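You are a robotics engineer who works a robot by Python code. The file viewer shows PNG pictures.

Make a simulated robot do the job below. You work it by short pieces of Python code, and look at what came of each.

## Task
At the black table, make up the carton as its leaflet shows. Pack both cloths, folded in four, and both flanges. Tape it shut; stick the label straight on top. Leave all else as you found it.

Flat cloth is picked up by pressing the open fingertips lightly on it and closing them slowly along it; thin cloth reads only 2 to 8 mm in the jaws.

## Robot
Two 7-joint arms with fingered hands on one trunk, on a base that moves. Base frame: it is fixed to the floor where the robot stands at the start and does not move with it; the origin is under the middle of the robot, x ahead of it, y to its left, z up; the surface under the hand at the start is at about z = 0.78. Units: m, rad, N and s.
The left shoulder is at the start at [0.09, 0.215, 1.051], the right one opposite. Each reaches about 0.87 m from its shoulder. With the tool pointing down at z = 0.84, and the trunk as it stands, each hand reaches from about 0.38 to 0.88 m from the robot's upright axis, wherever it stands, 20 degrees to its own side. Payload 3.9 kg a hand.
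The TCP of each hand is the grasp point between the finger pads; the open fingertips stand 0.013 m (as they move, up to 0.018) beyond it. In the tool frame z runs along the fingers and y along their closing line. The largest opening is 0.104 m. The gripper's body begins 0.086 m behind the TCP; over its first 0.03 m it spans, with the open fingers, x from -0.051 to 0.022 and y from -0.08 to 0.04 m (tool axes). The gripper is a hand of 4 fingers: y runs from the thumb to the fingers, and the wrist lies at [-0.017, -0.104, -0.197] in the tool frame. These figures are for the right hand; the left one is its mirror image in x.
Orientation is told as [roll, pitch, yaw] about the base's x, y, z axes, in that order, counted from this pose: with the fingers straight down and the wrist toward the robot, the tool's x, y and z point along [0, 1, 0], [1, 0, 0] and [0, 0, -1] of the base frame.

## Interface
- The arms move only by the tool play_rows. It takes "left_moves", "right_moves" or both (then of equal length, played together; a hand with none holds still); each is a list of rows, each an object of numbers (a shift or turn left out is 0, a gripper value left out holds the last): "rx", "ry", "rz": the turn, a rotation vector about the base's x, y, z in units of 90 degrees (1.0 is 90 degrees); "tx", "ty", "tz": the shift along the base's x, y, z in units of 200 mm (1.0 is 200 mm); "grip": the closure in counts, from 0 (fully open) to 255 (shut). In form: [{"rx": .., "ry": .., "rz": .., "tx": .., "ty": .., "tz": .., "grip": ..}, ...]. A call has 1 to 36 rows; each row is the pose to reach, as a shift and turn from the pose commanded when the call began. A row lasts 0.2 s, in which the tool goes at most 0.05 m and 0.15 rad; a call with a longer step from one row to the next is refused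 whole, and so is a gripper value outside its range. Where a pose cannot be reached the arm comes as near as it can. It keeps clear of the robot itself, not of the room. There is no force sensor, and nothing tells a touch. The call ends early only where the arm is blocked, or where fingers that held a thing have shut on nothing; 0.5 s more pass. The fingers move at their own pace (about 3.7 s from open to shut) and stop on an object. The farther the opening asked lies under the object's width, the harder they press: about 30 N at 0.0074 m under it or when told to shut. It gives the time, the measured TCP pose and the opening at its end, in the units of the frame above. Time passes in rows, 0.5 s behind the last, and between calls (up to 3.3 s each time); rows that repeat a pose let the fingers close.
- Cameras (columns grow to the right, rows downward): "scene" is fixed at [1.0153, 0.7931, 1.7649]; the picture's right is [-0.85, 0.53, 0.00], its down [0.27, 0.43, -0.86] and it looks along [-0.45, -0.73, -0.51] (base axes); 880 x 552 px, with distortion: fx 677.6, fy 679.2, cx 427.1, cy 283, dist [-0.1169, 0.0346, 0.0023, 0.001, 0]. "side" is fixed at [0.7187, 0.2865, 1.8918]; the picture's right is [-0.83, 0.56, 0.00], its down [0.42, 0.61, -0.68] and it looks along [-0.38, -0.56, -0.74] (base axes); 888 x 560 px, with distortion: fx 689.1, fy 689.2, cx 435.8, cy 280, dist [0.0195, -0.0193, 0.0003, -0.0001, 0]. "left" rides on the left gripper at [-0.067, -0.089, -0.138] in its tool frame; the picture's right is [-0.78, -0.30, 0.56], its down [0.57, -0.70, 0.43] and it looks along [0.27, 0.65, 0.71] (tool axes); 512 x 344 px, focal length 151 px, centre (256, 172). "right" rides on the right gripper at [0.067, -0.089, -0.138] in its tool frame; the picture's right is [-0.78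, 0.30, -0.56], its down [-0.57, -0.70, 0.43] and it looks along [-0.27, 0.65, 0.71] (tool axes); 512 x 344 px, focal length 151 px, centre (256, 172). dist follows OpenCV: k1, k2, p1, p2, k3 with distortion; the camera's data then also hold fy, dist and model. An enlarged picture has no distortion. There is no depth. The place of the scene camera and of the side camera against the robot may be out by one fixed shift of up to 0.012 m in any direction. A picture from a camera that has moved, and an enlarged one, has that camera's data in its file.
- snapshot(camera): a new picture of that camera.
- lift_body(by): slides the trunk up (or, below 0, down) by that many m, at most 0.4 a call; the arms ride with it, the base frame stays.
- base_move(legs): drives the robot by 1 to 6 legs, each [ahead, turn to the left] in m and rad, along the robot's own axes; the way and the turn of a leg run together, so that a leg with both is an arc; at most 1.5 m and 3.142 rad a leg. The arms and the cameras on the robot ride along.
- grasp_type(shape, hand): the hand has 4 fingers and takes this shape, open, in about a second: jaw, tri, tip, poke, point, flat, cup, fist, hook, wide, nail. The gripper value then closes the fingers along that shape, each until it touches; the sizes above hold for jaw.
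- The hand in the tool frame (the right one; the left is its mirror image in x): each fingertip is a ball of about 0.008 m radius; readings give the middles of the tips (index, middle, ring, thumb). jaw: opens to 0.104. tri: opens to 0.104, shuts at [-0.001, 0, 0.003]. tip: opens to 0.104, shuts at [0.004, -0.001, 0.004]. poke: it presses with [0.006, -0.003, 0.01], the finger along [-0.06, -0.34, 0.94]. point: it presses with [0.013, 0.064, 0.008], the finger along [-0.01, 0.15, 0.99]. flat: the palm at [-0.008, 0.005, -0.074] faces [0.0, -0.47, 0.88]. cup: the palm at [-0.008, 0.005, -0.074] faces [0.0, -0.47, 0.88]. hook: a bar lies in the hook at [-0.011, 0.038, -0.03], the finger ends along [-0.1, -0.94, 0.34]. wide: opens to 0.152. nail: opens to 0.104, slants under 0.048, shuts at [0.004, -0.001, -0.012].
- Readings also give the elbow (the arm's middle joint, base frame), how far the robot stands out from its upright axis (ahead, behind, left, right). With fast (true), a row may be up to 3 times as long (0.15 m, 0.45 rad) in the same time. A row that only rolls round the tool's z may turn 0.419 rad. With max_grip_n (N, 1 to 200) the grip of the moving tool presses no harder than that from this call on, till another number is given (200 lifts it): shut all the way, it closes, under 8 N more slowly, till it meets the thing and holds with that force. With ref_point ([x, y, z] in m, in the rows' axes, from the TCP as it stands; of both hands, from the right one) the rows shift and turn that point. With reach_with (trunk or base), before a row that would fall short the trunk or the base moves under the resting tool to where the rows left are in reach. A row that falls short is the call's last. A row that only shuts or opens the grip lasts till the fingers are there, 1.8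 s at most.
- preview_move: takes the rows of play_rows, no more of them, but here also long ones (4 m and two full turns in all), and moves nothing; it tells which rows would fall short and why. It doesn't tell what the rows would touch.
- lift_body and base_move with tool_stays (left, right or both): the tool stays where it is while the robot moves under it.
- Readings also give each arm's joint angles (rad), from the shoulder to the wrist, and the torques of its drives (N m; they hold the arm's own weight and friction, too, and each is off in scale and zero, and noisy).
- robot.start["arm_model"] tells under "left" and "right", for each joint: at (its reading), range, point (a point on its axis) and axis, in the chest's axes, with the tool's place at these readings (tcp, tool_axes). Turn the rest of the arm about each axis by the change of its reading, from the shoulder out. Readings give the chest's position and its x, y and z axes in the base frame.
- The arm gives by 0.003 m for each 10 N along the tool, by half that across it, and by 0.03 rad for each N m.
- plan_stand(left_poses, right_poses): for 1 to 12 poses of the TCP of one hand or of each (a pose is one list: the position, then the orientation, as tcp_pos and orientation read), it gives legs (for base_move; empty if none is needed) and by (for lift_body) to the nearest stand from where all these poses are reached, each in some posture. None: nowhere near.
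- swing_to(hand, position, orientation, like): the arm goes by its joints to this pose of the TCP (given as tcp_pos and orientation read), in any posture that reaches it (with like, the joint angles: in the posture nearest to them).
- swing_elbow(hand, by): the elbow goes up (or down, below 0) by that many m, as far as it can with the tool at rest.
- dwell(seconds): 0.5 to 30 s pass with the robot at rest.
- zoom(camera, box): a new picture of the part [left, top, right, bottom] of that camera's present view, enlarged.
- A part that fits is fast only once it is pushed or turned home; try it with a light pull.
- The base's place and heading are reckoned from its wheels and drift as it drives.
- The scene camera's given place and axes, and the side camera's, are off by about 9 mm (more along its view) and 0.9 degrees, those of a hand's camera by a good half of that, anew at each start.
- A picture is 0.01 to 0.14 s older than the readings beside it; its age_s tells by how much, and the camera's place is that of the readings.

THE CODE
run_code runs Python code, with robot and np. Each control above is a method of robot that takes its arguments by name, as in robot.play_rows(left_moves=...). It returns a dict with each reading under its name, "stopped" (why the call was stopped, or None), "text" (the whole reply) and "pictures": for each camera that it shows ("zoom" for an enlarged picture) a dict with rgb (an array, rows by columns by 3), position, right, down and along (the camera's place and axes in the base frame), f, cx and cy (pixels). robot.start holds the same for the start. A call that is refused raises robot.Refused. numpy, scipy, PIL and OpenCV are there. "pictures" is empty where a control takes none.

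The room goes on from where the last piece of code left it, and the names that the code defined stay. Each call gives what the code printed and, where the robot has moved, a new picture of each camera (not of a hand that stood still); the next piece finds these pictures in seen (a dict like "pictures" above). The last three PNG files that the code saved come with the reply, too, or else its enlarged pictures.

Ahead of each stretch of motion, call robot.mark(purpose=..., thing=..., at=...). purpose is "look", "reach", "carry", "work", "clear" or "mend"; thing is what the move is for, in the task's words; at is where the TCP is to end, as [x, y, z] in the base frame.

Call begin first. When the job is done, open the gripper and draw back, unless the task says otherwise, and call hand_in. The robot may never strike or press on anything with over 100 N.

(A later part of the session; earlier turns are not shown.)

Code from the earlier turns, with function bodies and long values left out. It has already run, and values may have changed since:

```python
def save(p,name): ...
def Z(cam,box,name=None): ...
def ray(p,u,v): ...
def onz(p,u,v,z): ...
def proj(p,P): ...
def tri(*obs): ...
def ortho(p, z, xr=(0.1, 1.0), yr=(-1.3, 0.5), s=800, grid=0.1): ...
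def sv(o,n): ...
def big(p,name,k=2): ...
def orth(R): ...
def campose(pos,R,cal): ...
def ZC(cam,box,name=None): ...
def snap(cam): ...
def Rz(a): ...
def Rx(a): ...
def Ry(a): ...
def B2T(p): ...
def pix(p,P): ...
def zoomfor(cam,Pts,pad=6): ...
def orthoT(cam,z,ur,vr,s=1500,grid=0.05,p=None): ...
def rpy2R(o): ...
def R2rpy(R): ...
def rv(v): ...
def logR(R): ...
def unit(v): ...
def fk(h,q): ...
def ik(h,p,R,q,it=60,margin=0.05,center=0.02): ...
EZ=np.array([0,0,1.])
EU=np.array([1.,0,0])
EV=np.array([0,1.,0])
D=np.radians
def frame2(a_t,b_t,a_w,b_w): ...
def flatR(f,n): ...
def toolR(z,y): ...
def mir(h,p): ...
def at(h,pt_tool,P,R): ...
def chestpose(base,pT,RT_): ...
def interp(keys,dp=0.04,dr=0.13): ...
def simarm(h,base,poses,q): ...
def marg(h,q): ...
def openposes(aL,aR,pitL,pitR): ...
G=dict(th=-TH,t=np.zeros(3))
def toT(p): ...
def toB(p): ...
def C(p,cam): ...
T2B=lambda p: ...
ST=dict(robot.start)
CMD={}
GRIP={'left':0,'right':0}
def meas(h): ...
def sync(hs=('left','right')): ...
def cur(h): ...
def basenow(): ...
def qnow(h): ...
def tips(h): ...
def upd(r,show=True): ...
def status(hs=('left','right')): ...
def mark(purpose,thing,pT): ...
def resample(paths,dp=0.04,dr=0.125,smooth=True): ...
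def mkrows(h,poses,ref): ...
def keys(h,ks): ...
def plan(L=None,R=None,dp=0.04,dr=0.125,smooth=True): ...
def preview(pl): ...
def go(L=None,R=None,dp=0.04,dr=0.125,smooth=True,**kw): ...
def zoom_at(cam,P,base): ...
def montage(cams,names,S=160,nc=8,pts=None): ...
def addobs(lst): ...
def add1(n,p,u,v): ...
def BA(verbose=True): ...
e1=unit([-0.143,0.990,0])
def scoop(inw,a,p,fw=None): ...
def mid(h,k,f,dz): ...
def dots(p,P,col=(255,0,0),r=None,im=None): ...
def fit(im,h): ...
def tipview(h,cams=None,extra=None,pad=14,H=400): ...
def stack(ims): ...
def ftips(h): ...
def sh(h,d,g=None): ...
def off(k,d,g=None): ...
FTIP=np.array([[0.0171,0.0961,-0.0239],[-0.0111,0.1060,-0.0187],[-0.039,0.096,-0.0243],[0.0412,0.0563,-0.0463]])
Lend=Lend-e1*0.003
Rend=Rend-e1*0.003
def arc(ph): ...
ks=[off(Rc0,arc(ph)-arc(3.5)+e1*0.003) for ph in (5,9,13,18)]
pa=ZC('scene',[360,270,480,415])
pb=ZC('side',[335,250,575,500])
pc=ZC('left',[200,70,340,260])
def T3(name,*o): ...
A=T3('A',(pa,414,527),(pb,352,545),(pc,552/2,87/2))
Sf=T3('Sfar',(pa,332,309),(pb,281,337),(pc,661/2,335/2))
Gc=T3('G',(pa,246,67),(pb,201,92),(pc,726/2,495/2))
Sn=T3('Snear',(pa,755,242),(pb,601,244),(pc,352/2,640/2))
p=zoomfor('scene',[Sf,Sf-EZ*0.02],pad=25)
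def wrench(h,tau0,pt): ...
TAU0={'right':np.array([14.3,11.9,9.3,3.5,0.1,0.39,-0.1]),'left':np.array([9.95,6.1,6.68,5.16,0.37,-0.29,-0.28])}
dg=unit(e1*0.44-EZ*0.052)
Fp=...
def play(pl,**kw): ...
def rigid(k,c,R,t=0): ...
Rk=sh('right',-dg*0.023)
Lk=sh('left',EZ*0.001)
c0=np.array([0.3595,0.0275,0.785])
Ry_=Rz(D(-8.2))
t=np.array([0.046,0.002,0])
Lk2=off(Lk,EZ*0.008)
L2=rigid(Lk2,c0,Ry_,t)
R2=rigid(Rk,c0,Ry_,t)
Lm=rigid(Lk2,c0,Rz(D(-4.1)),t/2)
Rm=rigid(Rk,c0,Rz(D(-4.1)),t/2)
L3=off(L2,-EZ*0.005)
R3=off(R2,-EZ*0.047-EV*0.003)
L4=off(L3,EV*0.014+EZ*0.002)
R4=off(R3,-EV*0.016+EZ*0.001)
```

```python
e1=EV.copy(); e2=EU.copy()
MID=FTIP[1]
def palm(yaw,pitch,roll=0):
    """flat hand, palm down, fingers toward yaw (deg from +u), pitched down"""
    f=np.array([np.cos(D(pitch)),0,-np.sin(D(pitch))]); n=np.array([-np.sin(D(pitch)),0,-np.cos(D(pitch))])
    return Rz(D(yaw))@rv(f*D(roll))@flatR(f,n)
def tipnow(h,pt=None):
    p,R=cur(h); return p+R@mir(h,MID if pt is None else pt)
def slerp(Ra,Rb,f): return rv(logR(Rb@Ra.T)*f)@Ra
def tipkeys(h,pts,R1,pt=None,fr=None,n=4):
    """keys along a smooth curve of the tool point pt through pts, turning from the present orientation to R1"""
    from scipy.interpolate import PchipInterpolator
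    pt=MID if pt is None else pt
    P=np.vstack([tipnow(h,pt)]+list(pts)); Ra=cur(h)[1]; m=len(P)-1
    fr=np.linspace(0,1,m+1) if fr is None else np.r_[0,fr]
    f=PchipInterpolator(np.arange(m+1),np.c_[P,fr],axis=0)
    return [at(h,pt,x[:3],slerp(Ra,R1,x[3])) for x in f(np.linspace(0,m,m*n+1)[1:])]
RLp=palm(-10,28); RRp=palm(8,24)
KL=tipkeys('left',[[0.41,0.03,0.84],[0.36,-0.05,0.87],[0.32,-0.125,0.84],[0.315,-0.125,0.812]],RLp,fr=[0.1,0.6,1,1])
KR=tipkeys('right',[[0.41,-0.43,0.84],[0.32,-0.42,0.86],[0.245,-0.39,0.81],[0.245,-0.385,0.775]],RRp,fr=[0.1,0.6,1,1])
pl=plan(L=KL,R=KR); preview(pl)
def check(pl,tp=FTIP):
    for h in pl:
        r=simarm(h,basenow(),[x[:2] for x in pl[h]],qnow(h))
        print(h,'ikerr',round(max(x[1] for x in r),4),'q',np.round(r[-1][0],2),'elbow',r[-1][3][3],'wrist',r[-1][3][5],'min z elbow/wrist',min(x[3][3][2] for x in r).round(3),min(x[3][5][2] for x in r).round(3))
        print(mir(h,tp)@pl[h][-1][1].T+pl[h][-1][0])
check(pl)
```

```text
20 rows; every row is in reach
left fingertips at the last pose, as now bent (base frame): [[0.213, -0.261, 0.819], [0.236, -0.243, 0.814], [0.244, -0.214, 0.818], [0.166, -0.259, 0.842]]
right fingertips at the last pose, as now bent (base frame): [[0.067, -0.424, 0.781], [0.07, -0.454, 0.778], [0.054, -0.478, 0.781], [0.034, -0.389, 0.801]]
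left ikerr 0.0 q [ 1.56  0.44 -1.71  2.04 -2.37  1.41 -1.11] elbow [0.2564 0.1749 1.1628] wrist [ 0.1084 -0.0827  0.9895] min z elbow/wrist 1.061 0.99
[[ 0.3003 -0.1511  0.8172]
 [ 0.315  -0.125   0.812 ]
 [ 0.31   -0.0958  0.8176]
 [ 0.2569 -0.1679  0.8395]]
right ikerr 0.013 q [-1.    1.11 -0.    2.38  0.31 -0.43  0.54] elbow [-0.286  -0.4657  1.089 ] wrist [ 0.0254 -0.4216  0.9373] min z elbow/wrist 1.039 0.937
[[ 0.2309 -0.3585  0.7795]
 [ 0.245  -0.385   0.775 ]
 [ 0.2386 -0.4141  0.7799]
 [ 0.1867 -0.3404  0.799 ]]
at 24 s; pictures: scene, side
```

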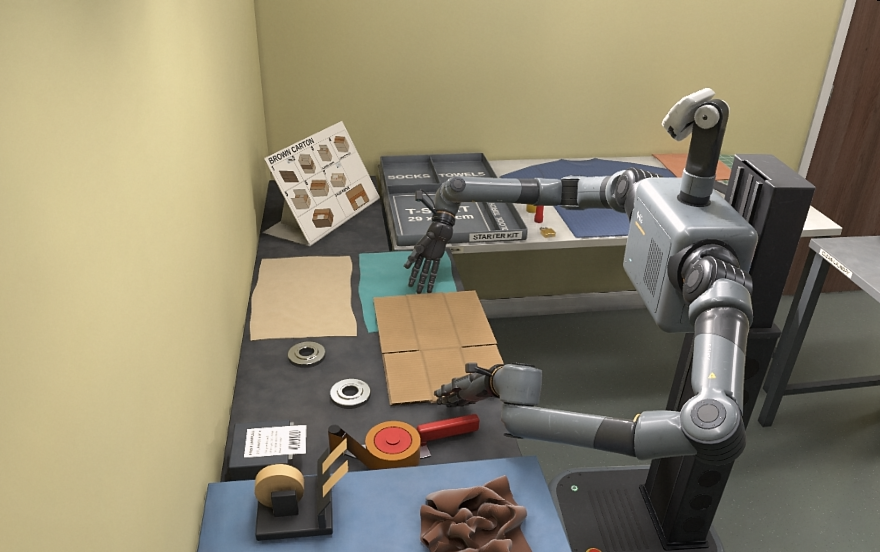

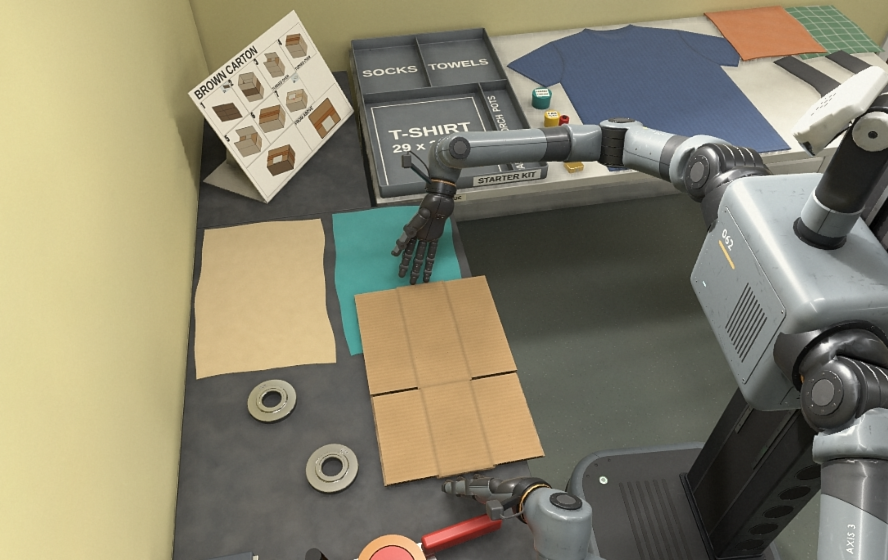

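```python
RLp=palm(-10,28); RRp=palm(22,26)
KL=tipkeys('left',[[0.41,0.03,0.84],[0.36,-0.05,0.87],[0.32,-0.115,0.84],[0.315,-0.117,0.812]],RLp,fr=[0.1,0.6,1,1])
KR=tipkeys('right',[[0.41,-0.43,0.84],[0.32,-0.42,0.86],[0.245,-0.385,0.81],[0.248,-0.372,0.766]],RRp,fr=[0.1,0.6,1,1])
pl=plan(L=KL,R=KR)
mark('reach','carton flaps',KR[-1][0]); play(pl); status()
for h in pl: TAU0[h]=np.array(ST[h+'_joint torques']); print(tips(h))
sv(stack([tipview('left',cams=('scene','side','right'),pad=25),tipview('right',cams=('scene','side','left'),pad=25)]),'a.png')
```

```text
t 28.2 base [-0.144 -0.018 -0.091  1.146]
left tcp [ 0.2078 -0.1089  0.7944] err [-0.9  0.6  1.3] mm [-0.  -0.1  0.1] gap 0.0 q [ 1.34  0.52 -1.57  2.09 -2.51  1.53 -1.27] tau [13.4, 1.61, 7.11, 4.52, -0.3, 0.52, -0.14]
right tcp [ 0.1458 -0.4005  0.7444] err [-0.5  0.6  1. ] mm [ 0.1 -0.   0.2] gap 0.0 q [-0.88  0.95  0.15  2.37  0.99 -0.67 -0.26] tau [-0.18, 4.82, 7.44, 5.33, -0.5, 0.83, 0.06]
[[ 0.2993 -0.1422  0.8187]
 [ 0.3145 -0.1162  0.8136]
 [ 0.31   -0.0873  0.8173]
 [ 0.2556 -0.1587  0.8409]]
[[ 0.2276 -0.3486  0.772 ]
 [ 0.2477 -0.3702  0.7685]
 [ 0.2491 -0.4008  0.7721]
 [ 0.181  -0.3413  0.7928]]
at 28 s; pictures: scene, right, left, side, a.png
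```

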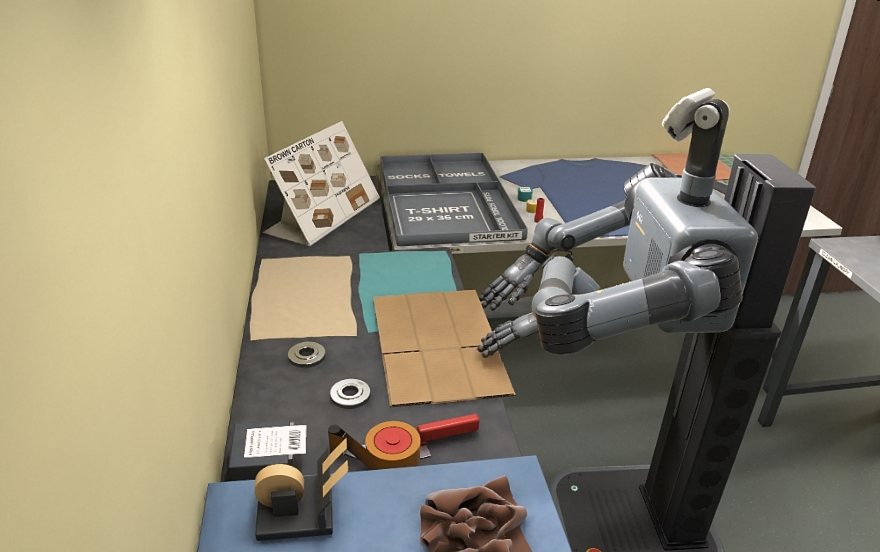

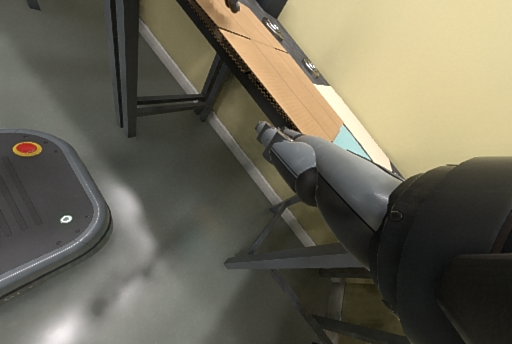

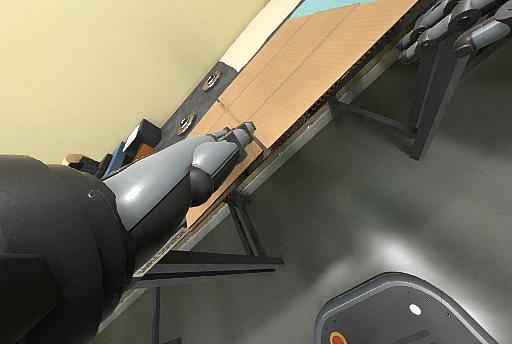

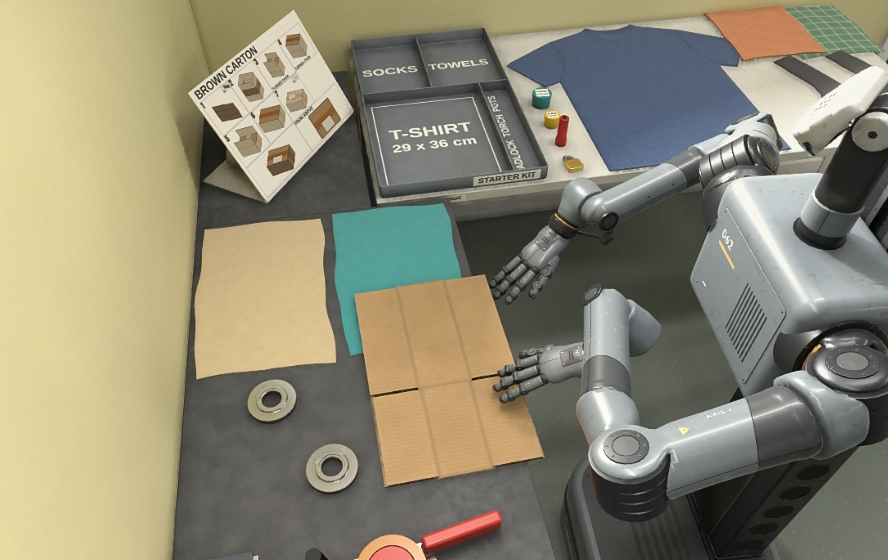

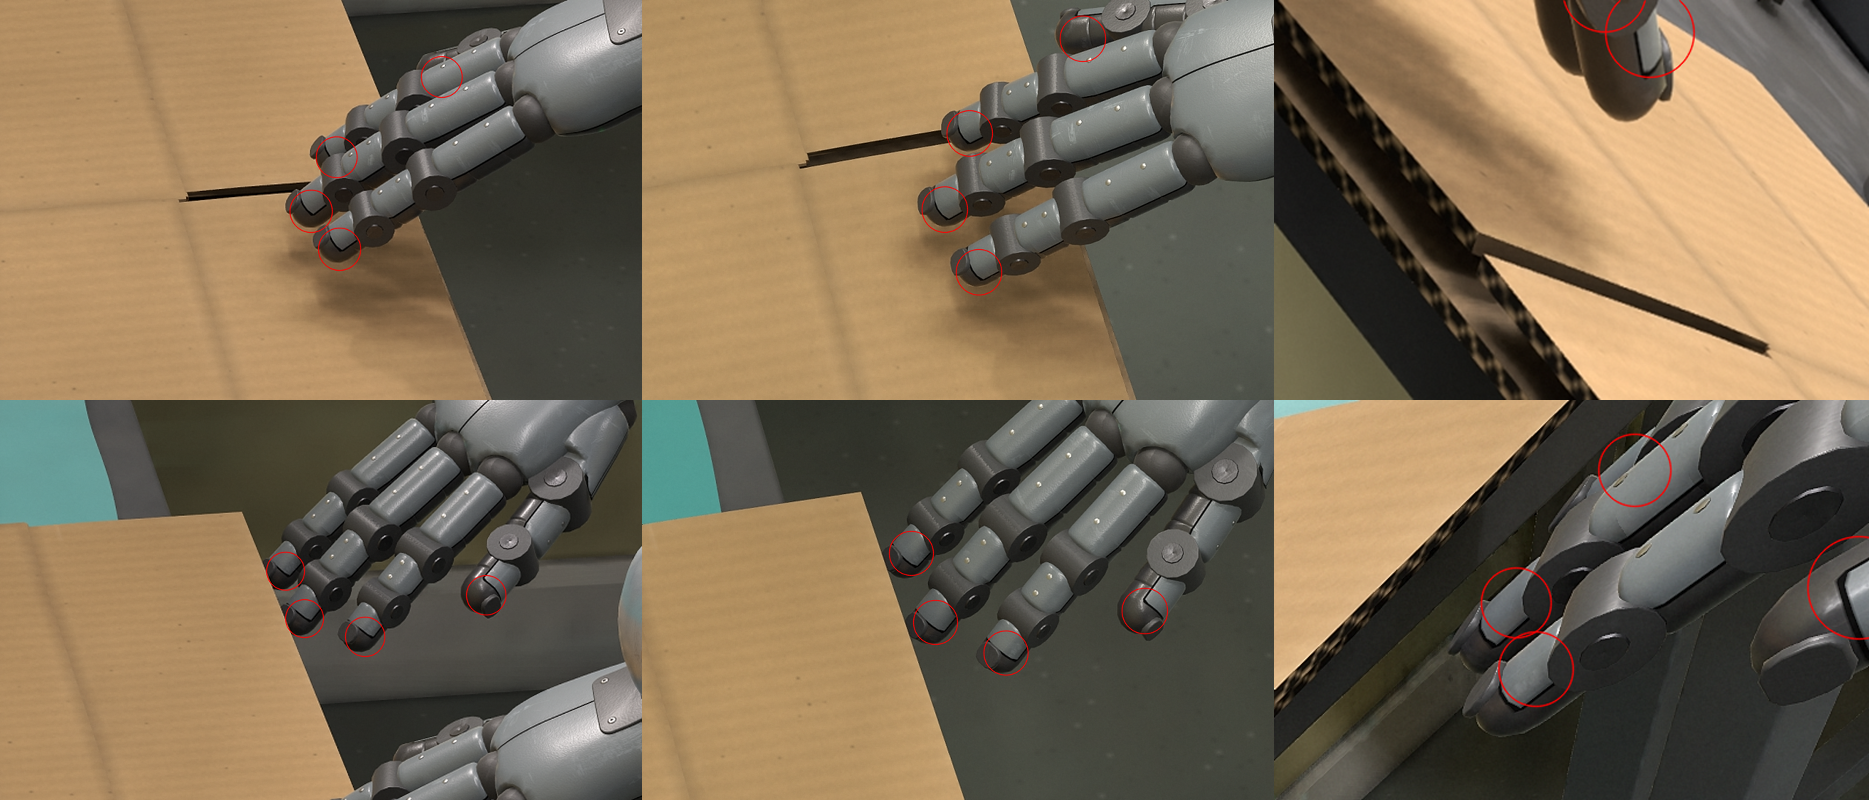

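```python
hinge=np.array([0.355,-0.372,0.789])
def under(th,r=0.072,o=0.012): th=D(th); return hinge+r*np.array([-np.cos(th),0,np.sin(th)])+o*np.array([-np.sin(th),0,-np.cos(th)])
Lp=sh('left',[0,0,-0.0215])
KR=[at('right',MID,p,RRp) for p in ([0.262,-0.372,0.760],[0.278,-0.372,0.760],[0.279,-0.372,0.774],under(10),under(20),under(30),under(42))]
mark('work','carton flaps',KR[-1][0])
go(L=[off(Lp,EZ*0.008),Lp]+[Lp]*5,R=KR,dp=0.012); status()
for h in pl: print(h,tips(h),wrench(h,TAU0[h],tips(h)[1]))
Z('side',[335,250,575,500],'b.png')
p=zoomfor('left',[[0.3,-0.1,0.79],[0.3,-0.42,0.86],[0.35,-0.3,0.79]],pad=20); big(p,'a.png')
```

```text
t 30.6 base [-0.145 -0.018 -0.091  1.146]
left tcp [ 0.2085 -0.1095  0.775 ] err [-0.2  0.1  3.4] mm [-0.2 -1.1  0.2] gap 0.0 q [ 1.32  0.49 -1.61  2.06 -2.57  1.52 -1.24] tau [11.54, 1.74, 5.13, 4.16, 0.2, 0.26, -0.28]
right tcp [ 0.1909 -0.4002  0.8071] err [-0.8  1.   1.4] mm [ 0.1 -0.   0.1] gap 0.0 q [-0.76  1.03  0.26  2.42  1.06 -0.82 -0.13] tau [1.67, 5.56, 7.65, 4.31, -0.69, 0.91, 0.01]
left [[ 0.2996 -0.1425  0.8009]
 [ 0.3137 -0.1159  0.7967]
 [ 0.3102 -0.0876  0.7995]
 [ 0.2556 -0.159   0.8225]] [ 0.9562 -0.3194 -4.7497]
right [[ 0.2728 -0.3484  0.8347]
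 [ 0.2929 -0.37    0.8311]
 [ 0.2947 -0.3993  0.835 ]
 [ 0.2263 -0.341   0.8555]] [ 3.2559 -0.4931 -1.9606]
at 31 s; pictures: scene, right, left, side, b.png, a.png
```

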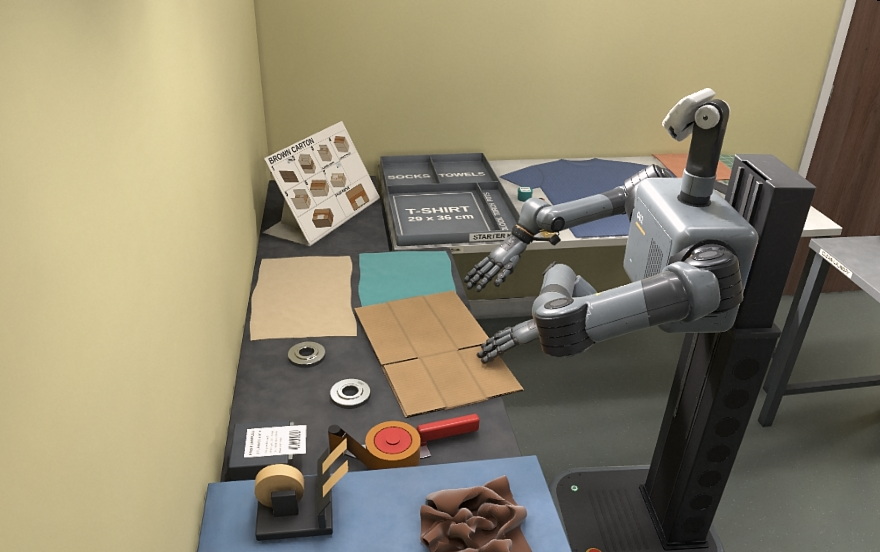

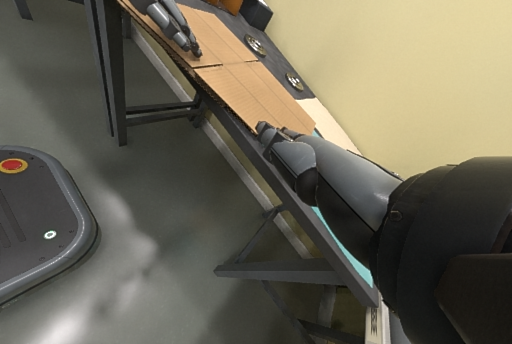

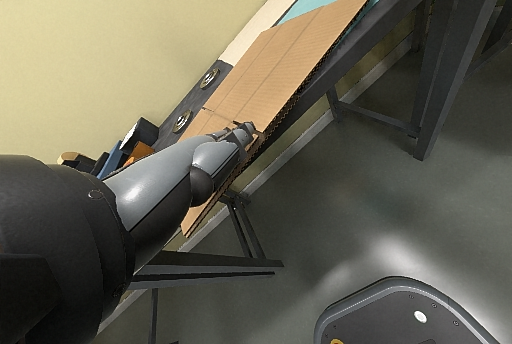

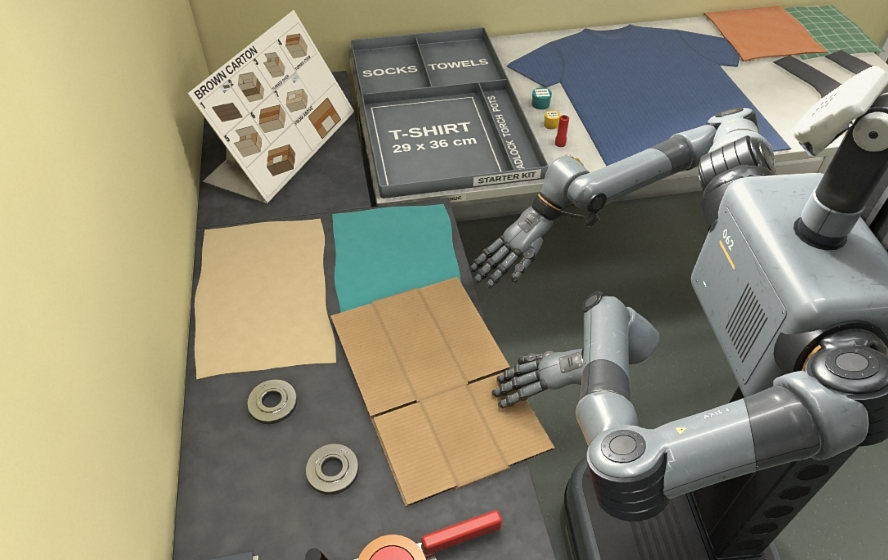

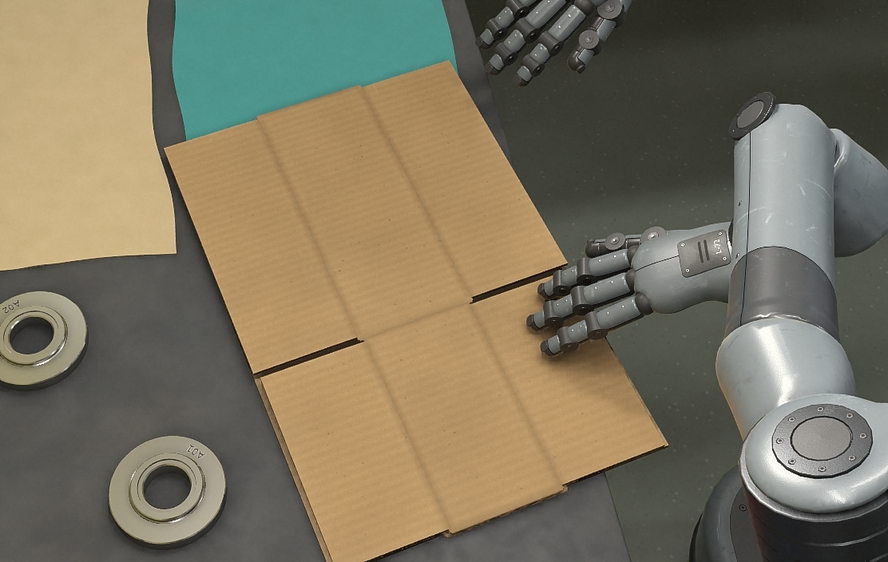

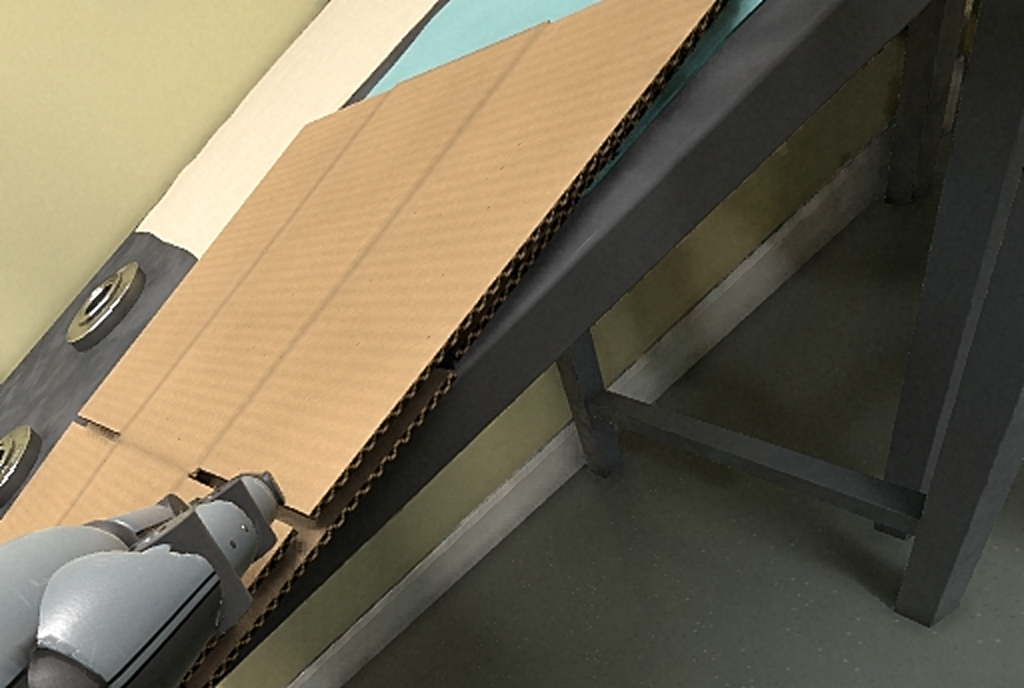

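```python
p=zoomfor('left',[[0.265,-0.13,0.785],[0.275,-0.19,0.785]],pad=10); big(p,'a.png')
p=zoomfor('right',[[0.255,-0.10,0.785],[0.275,-0.19,0.785]],pad=10); big(p,'b.png')
sv(orthoT('side',0.789,(0.2,0.64),(-0.48,0.1),s=2400),'c.png')
```

```text
at 31 s; pictures: a.png, b.png, c.png
```

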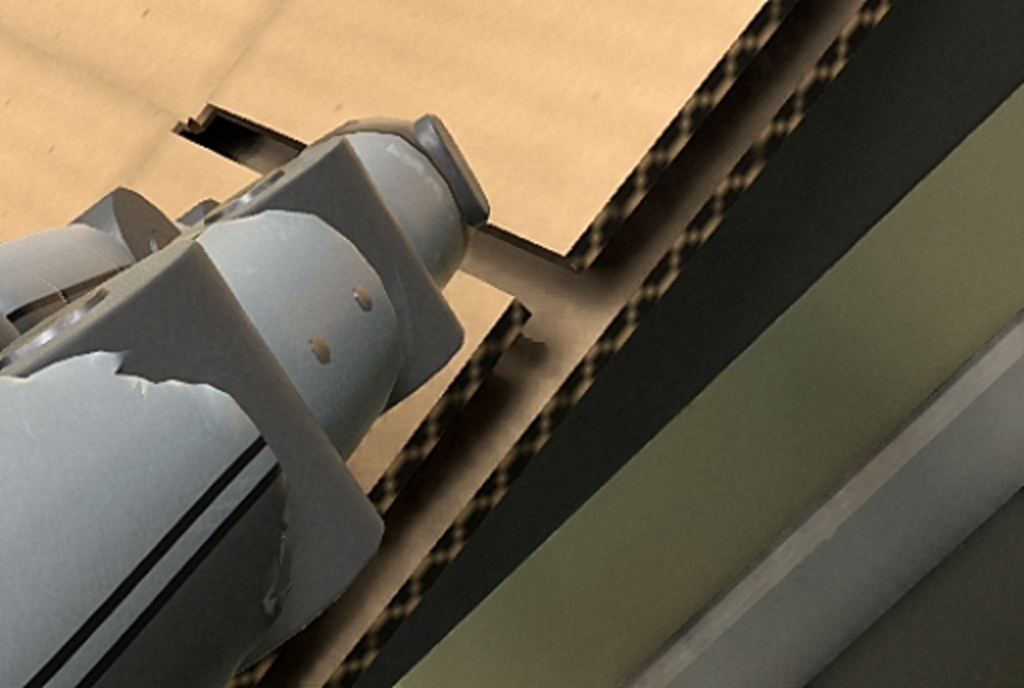

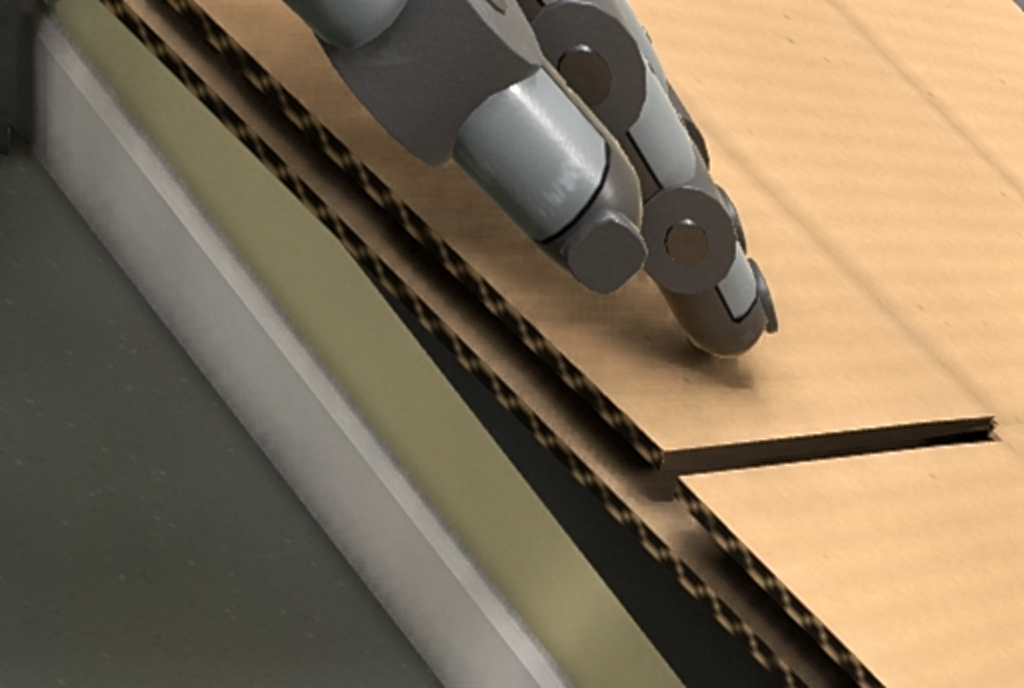

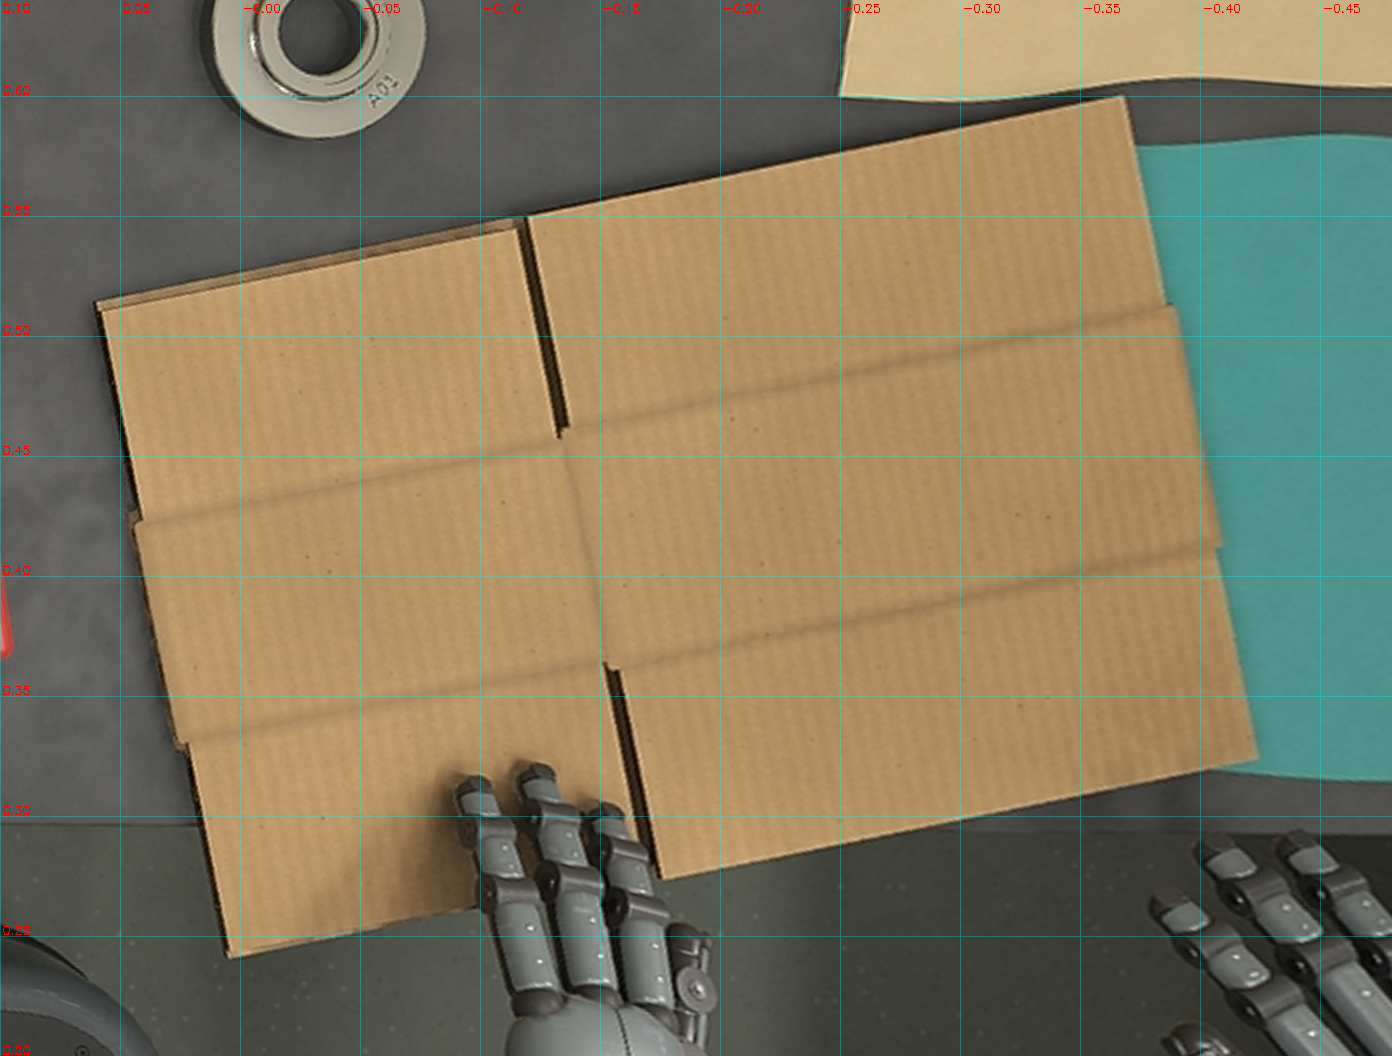

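```python
JOPEN=np.array([[0.012,0.059,0.003],[-0.011,0.06,0.004],[-0.035,0.06,0],[0,-0.06,0.001]])
JSHUT=np.array([[0.007,0.008,0.004],[-0.011,0.008,0.004],[-0.03,0.008,0],[0,-0.009,0.003]])
def g4(gap): return float(np.clip(255*(1-gap/0.104),0,255))
piv=np.array([0.3137,-0.116,0.79]); yaw0=D(10.6); dy=D(-18.6)
def cax(y): return np.array([-np.sin(y),np.cos(y),0]),np.array([np.cos(y),np.sin(y),0])
e1,e2=cax(yaw0)
farR=np.array([0.600,-0.365,0.792]); nearR=np.array([0.324,-0.4205,0.792])
JM=(JOPEN[0]+JOPEN[1])/2
Rh=toolR(-EZ*np.cos(D(8))-e2*np.sin(D(8)),e2)      # fingers lower than the thumb
h0=farR+e1*0.035+e2*0.016; h0[2]=0.7945
K1=[at('right',JM,h0+EZ*0.04,Rh),at('right',JM,h0,Rh)]
K2=[rigid(at('right',JM,h0-e2*0.008,Rh),piv,Rz(dy*f)) for f in np.linspace(0,1,6)]
print(mir('right',JOPEN)@Rh.T+K1[1][0])
e1n,e2n=cax(yaw0+dy); cn=piv+Rz(dy)@(nearR-piv); print('corner',cn)
for yw in (15,25,35):
    Rp=toolR(e1n*np.cos(D(yw))+e2n*np.sin(D(yw)),-EZ)
    pp=cn+e2n*0.038+e1n*0.012; pp[2]=0.7905
    hg=cn+e2n*0.09
    K3=[(pp-Rp[:,2]*0.04,Rp),(pp,Rp)]+[rigid((pp,Rp),hg,rv(e1n*D(a))) for a in (15,30,50)]
    Dv=cn+e1n*0.18; Dv[2]=0.783
    K4=[off(rigid(K3[-1],K3[-1][0],rv(e2n*D(-a/2))),Dv+rv(e2n*D(-a))@(K3[-1][0]-Dv)-K3[-1][0]) for a in (15,30)]
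    seq=[cur('right'),off(cur('right'),EZ*0.06)]+K1+K2+[off(K2[-1],EZ*0.06)]+K3+K4
    q=qnow('right'); print('yaw',yw)
    for a,b in zip(seq[:-1],seq[1:]):
        r=simarm('right',basenow(),interp([a[:2],b[:2]]),q); q=r[-1][0]
        if yw==25 or b is K3[1] or b is K3[-1] or b is K4[-1]: print(np.round(b[0],3),round(max(x[1] for x in r),3),np.round(q,2),np.round(r[-1][3][5],2),np.round(r[-1][3][3],2))
```

```text
[[ 0.6068 -0.3164  0.7951]
 [ 0.6118 -0.3389  0.7939]
 [ 0.6168 -0.3624  0.7979]
 [ 0.4934 -0.3498  0.8136]]
corner [ 0.2263 -0.4079  0.792 ]
yaw 15
[ 0.266 -0.401  0.79 ] 0.0 [-0.25  1.21 -0.08  1.72  2.15 -1.1   1.6 ] [ 0.17 -0.58  0.89] [-0.14 -0.51  1.04]
[ 0.283 -0.404  0.831] 0.0 [ 0.3   1.22 -0.38  1.4   2.21 -1.75  2.38] [ 0.29 -0.59  0.95] [-0.03 -0.52  1.05]
[ 0.289 -0.358  0.908] 0.0 [ 0.43  1.5  -0.47  1.79  2.27 -1.58  2.71] [ 0.31 -0.51  1.07] [-0.04 -0.53  1.13]
yaw 25
[ 0.192 -0.401  0.866] 0.005 [-1.1   1.38  0.63  2.46  1.3  -0.6   0.01] [ 0.1  -0.46  1.06] [-0.23 -0.51  1.16]
[ 0.552 -0.339  0.846] 0.005 [ 0.94  0.8  -0.82  1.23  1.06 -1.09  0.24] [ 0.48 -0.37  1.06] [ 0.13 -0.42  1.05]
[ 0.552 -0.339  0.806] 0.0 [ 0.91  0.75 -0.85  1.16  1.04 -1.01  0.22] [ 0.48 -0.37  1.02] [ 0.13 -0.41  1.04]
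[ 0.544 -0.34   0.806] 0.0 [ 0.89  0.78 -0.85  1.22  1.04 -1.02  0.24] [ 0.47 -0.37  1.02] [ 0.12 -0.42  1.04]
[ 0.529 -0.355  0.806] 0.0 [ 0.83  0.84 -0.83  1.31  1.   -1.03  0.34] [ 0.46 -0.38  1.02] [ 0.11 -0.44  1.04]
[ 0.513 -0.368  0.806] 0.0 [ 0.78  0.9  -0.82  1.39  0.97 -1.03  0.43] [ 0.44 -0.39  1.02] [ 0.09 -0.45  1.04]
[ 0.496 -0.381  0.806] 0.0 [ 0.73  0.96 -0.8   1.47  0.93 -1.04  0.53] [ 0.42 -0.4   1.02] [ 0.08 -0.46  1.04]
[ 0.479 -0.392  0.806] 0.0 [ 0.67  1.01 -0.79  1.55  0.9  -1.05  0.62] [ 0.4  -0.4   1.02] [ 0.06 -0.48  1.04]
[ 0.46  -0.402  0.806] 0.0 [ 0.62  1.07 -0.77  1.63  0.87 -1.06  0.71] [ 0.38 -0.41  1.02] [ 0.04 -0.49  1.04]
[ 0.46  -0.402  0.866] 0.0 [ 0.68  1.14 -0.72  1.71  0.96 -1.16  0.71] [ 0.38 -0.41  1.08] [ 0.04 -0.5   1.07]
[ 0.244 -0.435  0.79 ] 0.0 [-0.46  1.22  0.07  1.77  2.19 -0.98  1.62] [ 0.12 -0.59  0.89] [-0.18 -0.51  1.06]
[ 0.266 -0.401  0.79 ] 0.0 [-0.4   1.19  0.02  1.85  2.09 -0.93  1.74] [ 0.14 -0.56  0.89] [-0.17 -0.51  1.04]
[ 0.267 -0.401  0.804] 0.0 [-0.31  1.27 -0.    1.84  2.07 -1.09  2.03] [ 0.18 -0.56  0.93] [-0.15 -0.52  1.06]
[ 0.272 -0.402  0.817] 0.0 [-0.14  1.31 -0.1   1.77  2.1  -1.3   2.27] [ 0.22 -0.57  0.96] [-0.12 -0.53  1.07]
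[ 0.283 -0.404  0.831] 0.0 [ 0.18  1.3  -0.31  1.58  2.17 -1.59  2.53] [ 0.28 -0.58  0.97] [-0.06 -0.52  1.07]
[ 0.285 -0.386  0.873] 0.0 [ 0.23  1.47 -0.34  1.77  2.2  -1.51  2.69] [ 0.28 -0.54  1.04] [-0.06 -0.53  1.12]
[ 0.289 -0.358  0.908] 0.0 [ 0.36  1.57 -0.41  1.93  2.19 -1.47  2.88] [ 0.29 -0.49  1.09] [-0.06 -0.54  1.15]
yaw 35
[ 0.266 -0.401  0.79 ] 0.0 [-0.53  1.15  0.07  1.97  1.97 -0.75  1.91] [ 0.12 -0.53  0.89] [-0.2  -0.5   1.04]
[ 0.283 -0.404  0.831] 0.0 [ 0.1   1.4  -0.28  1.74  2.12 -1.43  2.7 ] [ 0.26 -0.55  0.99] [-0.08 -0.53  1.09]
[ 0.289 -0.358  0.908] 0.0 [ 1.3   1.79 -1.47  2.08  2.24 -1.2   2.95] [ 0.27 -0.46  1.11] [-0.05 -0.52  1.23]
at 31 s; pictures: none, as the robot has not moved
```

```python
mark('mend','carton',K2[-1][0])
go(R=[sh('right',[0.0,0,0.04])])
upd(robot.grasp_type(shape='jaw',hand='right')); GRIP['right']=0
K1=[off(k,EZ*0.001) for k in K1]; K2=[off(k,EZ*0.001) for k in K2]
p,R=cur('right'); m=((p+K1[0][0])/2+EZ*0.03,slerp(R,Rh,0.6))
go(R=[m,K1[0],off(K1[1],EZ*0.012),K1[1]])
print(tips('right'))
go(R=K2,dp=0.014); status()
sv(orthoT('side',0.791,(0.18,0.62),(-0.48,0.1),s=2400),'c.png')
```

```text
[[ 0.6067 -0.3153  0.7982]
 [ 0.6121 -0.338   0.7964]
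 [ 0.6162 -0.3619  0.8009]
 [ 0.4933 -0.3487  0.817 ]]
t 37.6 base [-0.145 -0.018 -0.091  1.146]
left tcp [ 0.2085 -0.1091  0.7747] err [-0.3  0.5  3.1] mm [-0.1 -0.8  0.2] gap 0.0 q [ 1.32  0.49 -1.61  2.06 -2.56  1.51 -1.24] tau [12.05, 0.8, 5.48, 3.45, -0.22, 0.43, -0.26]
right tcp [ 0.46   -0.4017  0.8093] err [-0.5  0.5  2.1] mm [-0.2 -0.2  0.1] gap 0.0998 q [ 0.52  0.94 -0.57  1.62  0.77 -1.17  0.61] tau [14.91, 7.52, 8.55, 3.56, -0.67, 0.17, -0.02]
at 38 s; pictures: scene, right, side, c.png
```

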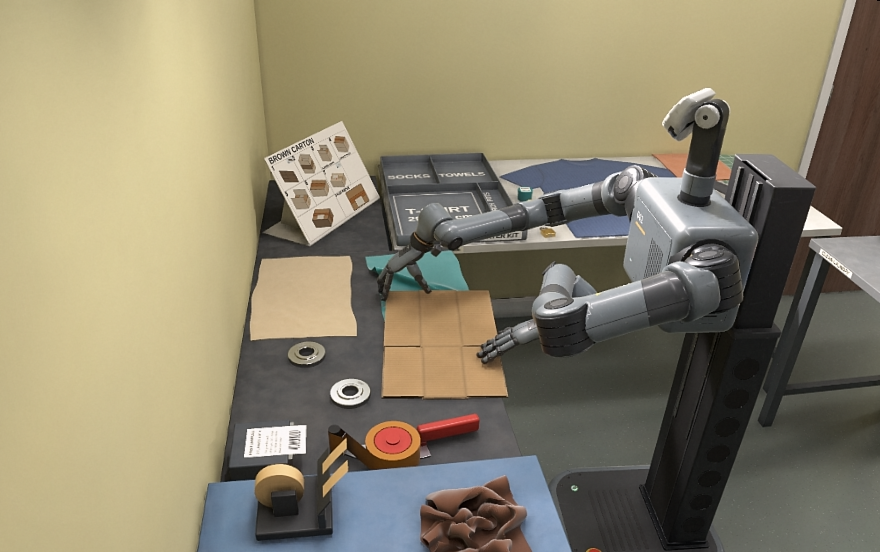

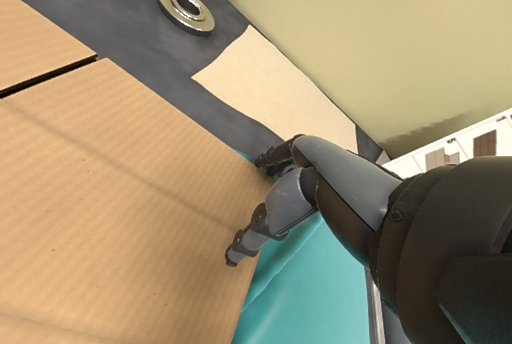

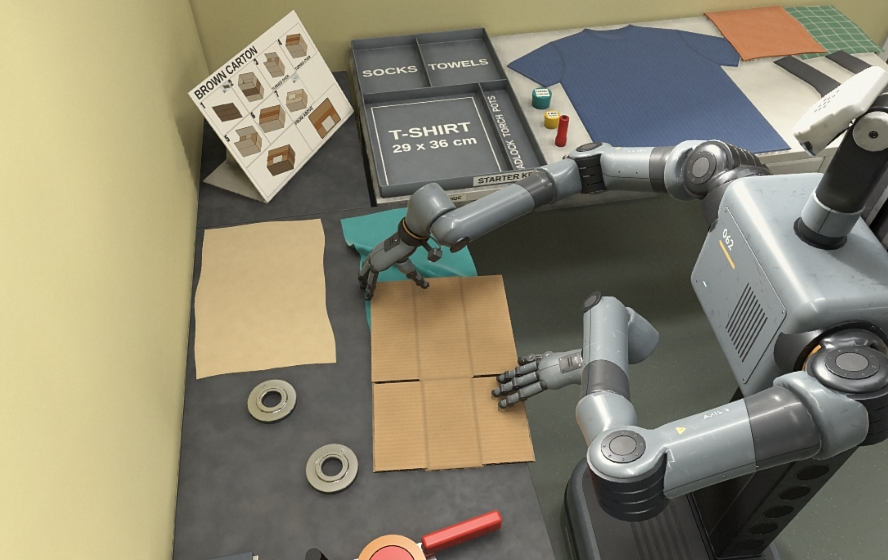

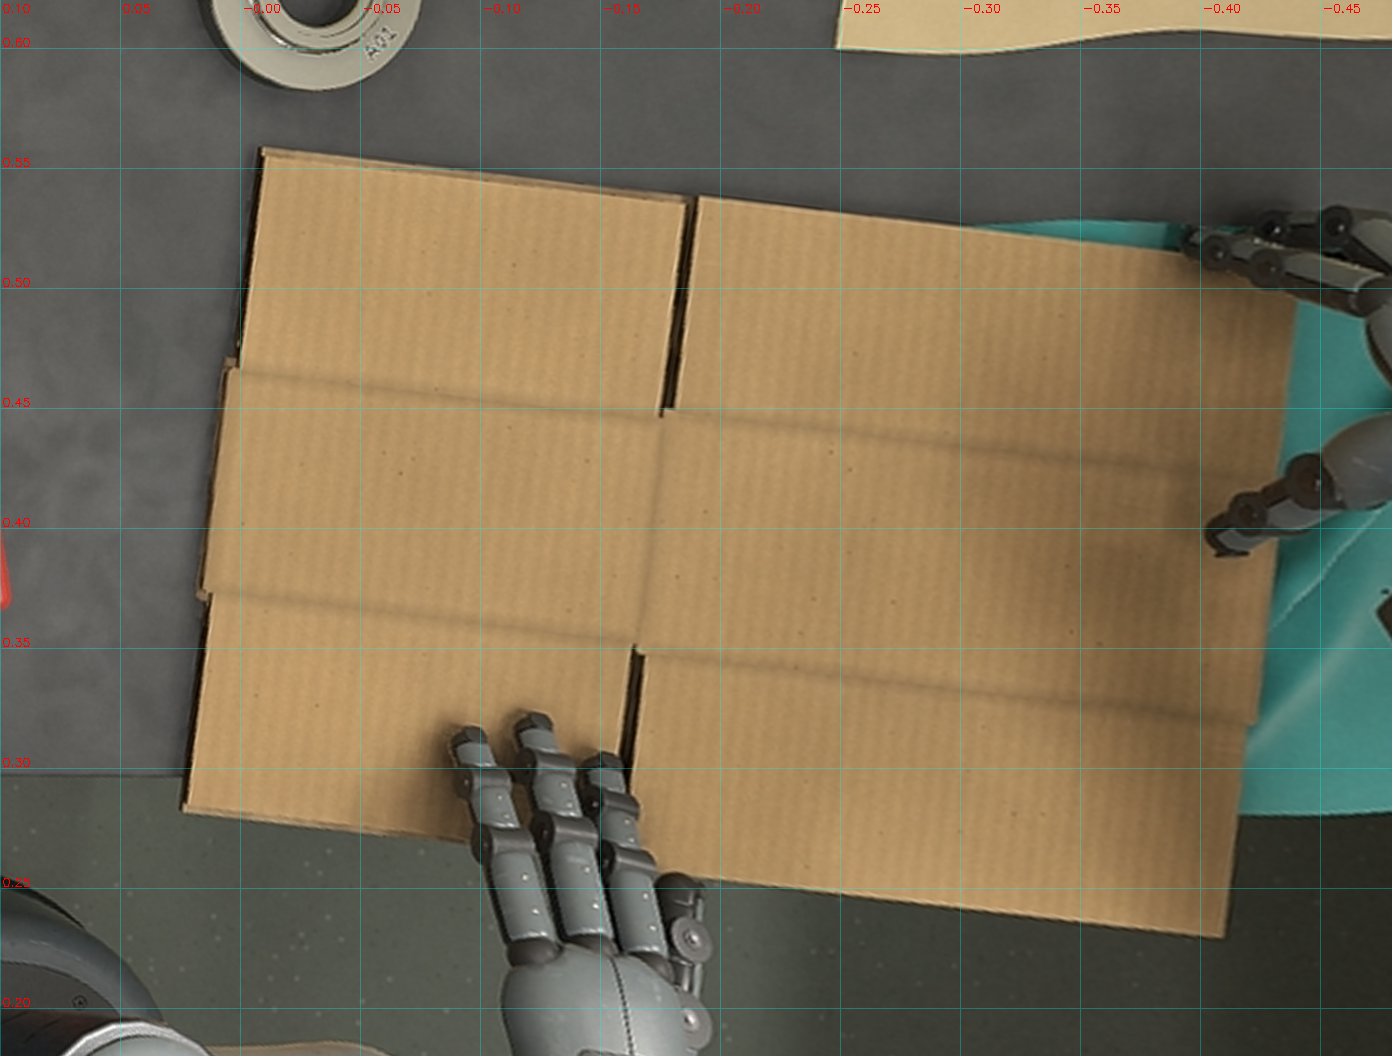

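```python
sv(orthoT('side',0.783,(0.18,0.65),(-0.75,-0.2),s=2000),'a.png')
p=zoomfor('left',[[0.23,-0.40,0.79],[0.29,-0.25,0.76],[0.29,-0.65,0.76]],pad=15); big(p,'b.png')
print(tips('right'))
```

```text
[[ 0.5193 -0.3975  0.7981]
 [ 0.5172 -0.4207  0.7964]
 [ 0.5136 -0.4446  0.801 ]
 [ 0.4011 -0.393   0.8166]]
at 38 s; pictures: a.png, b.png
```

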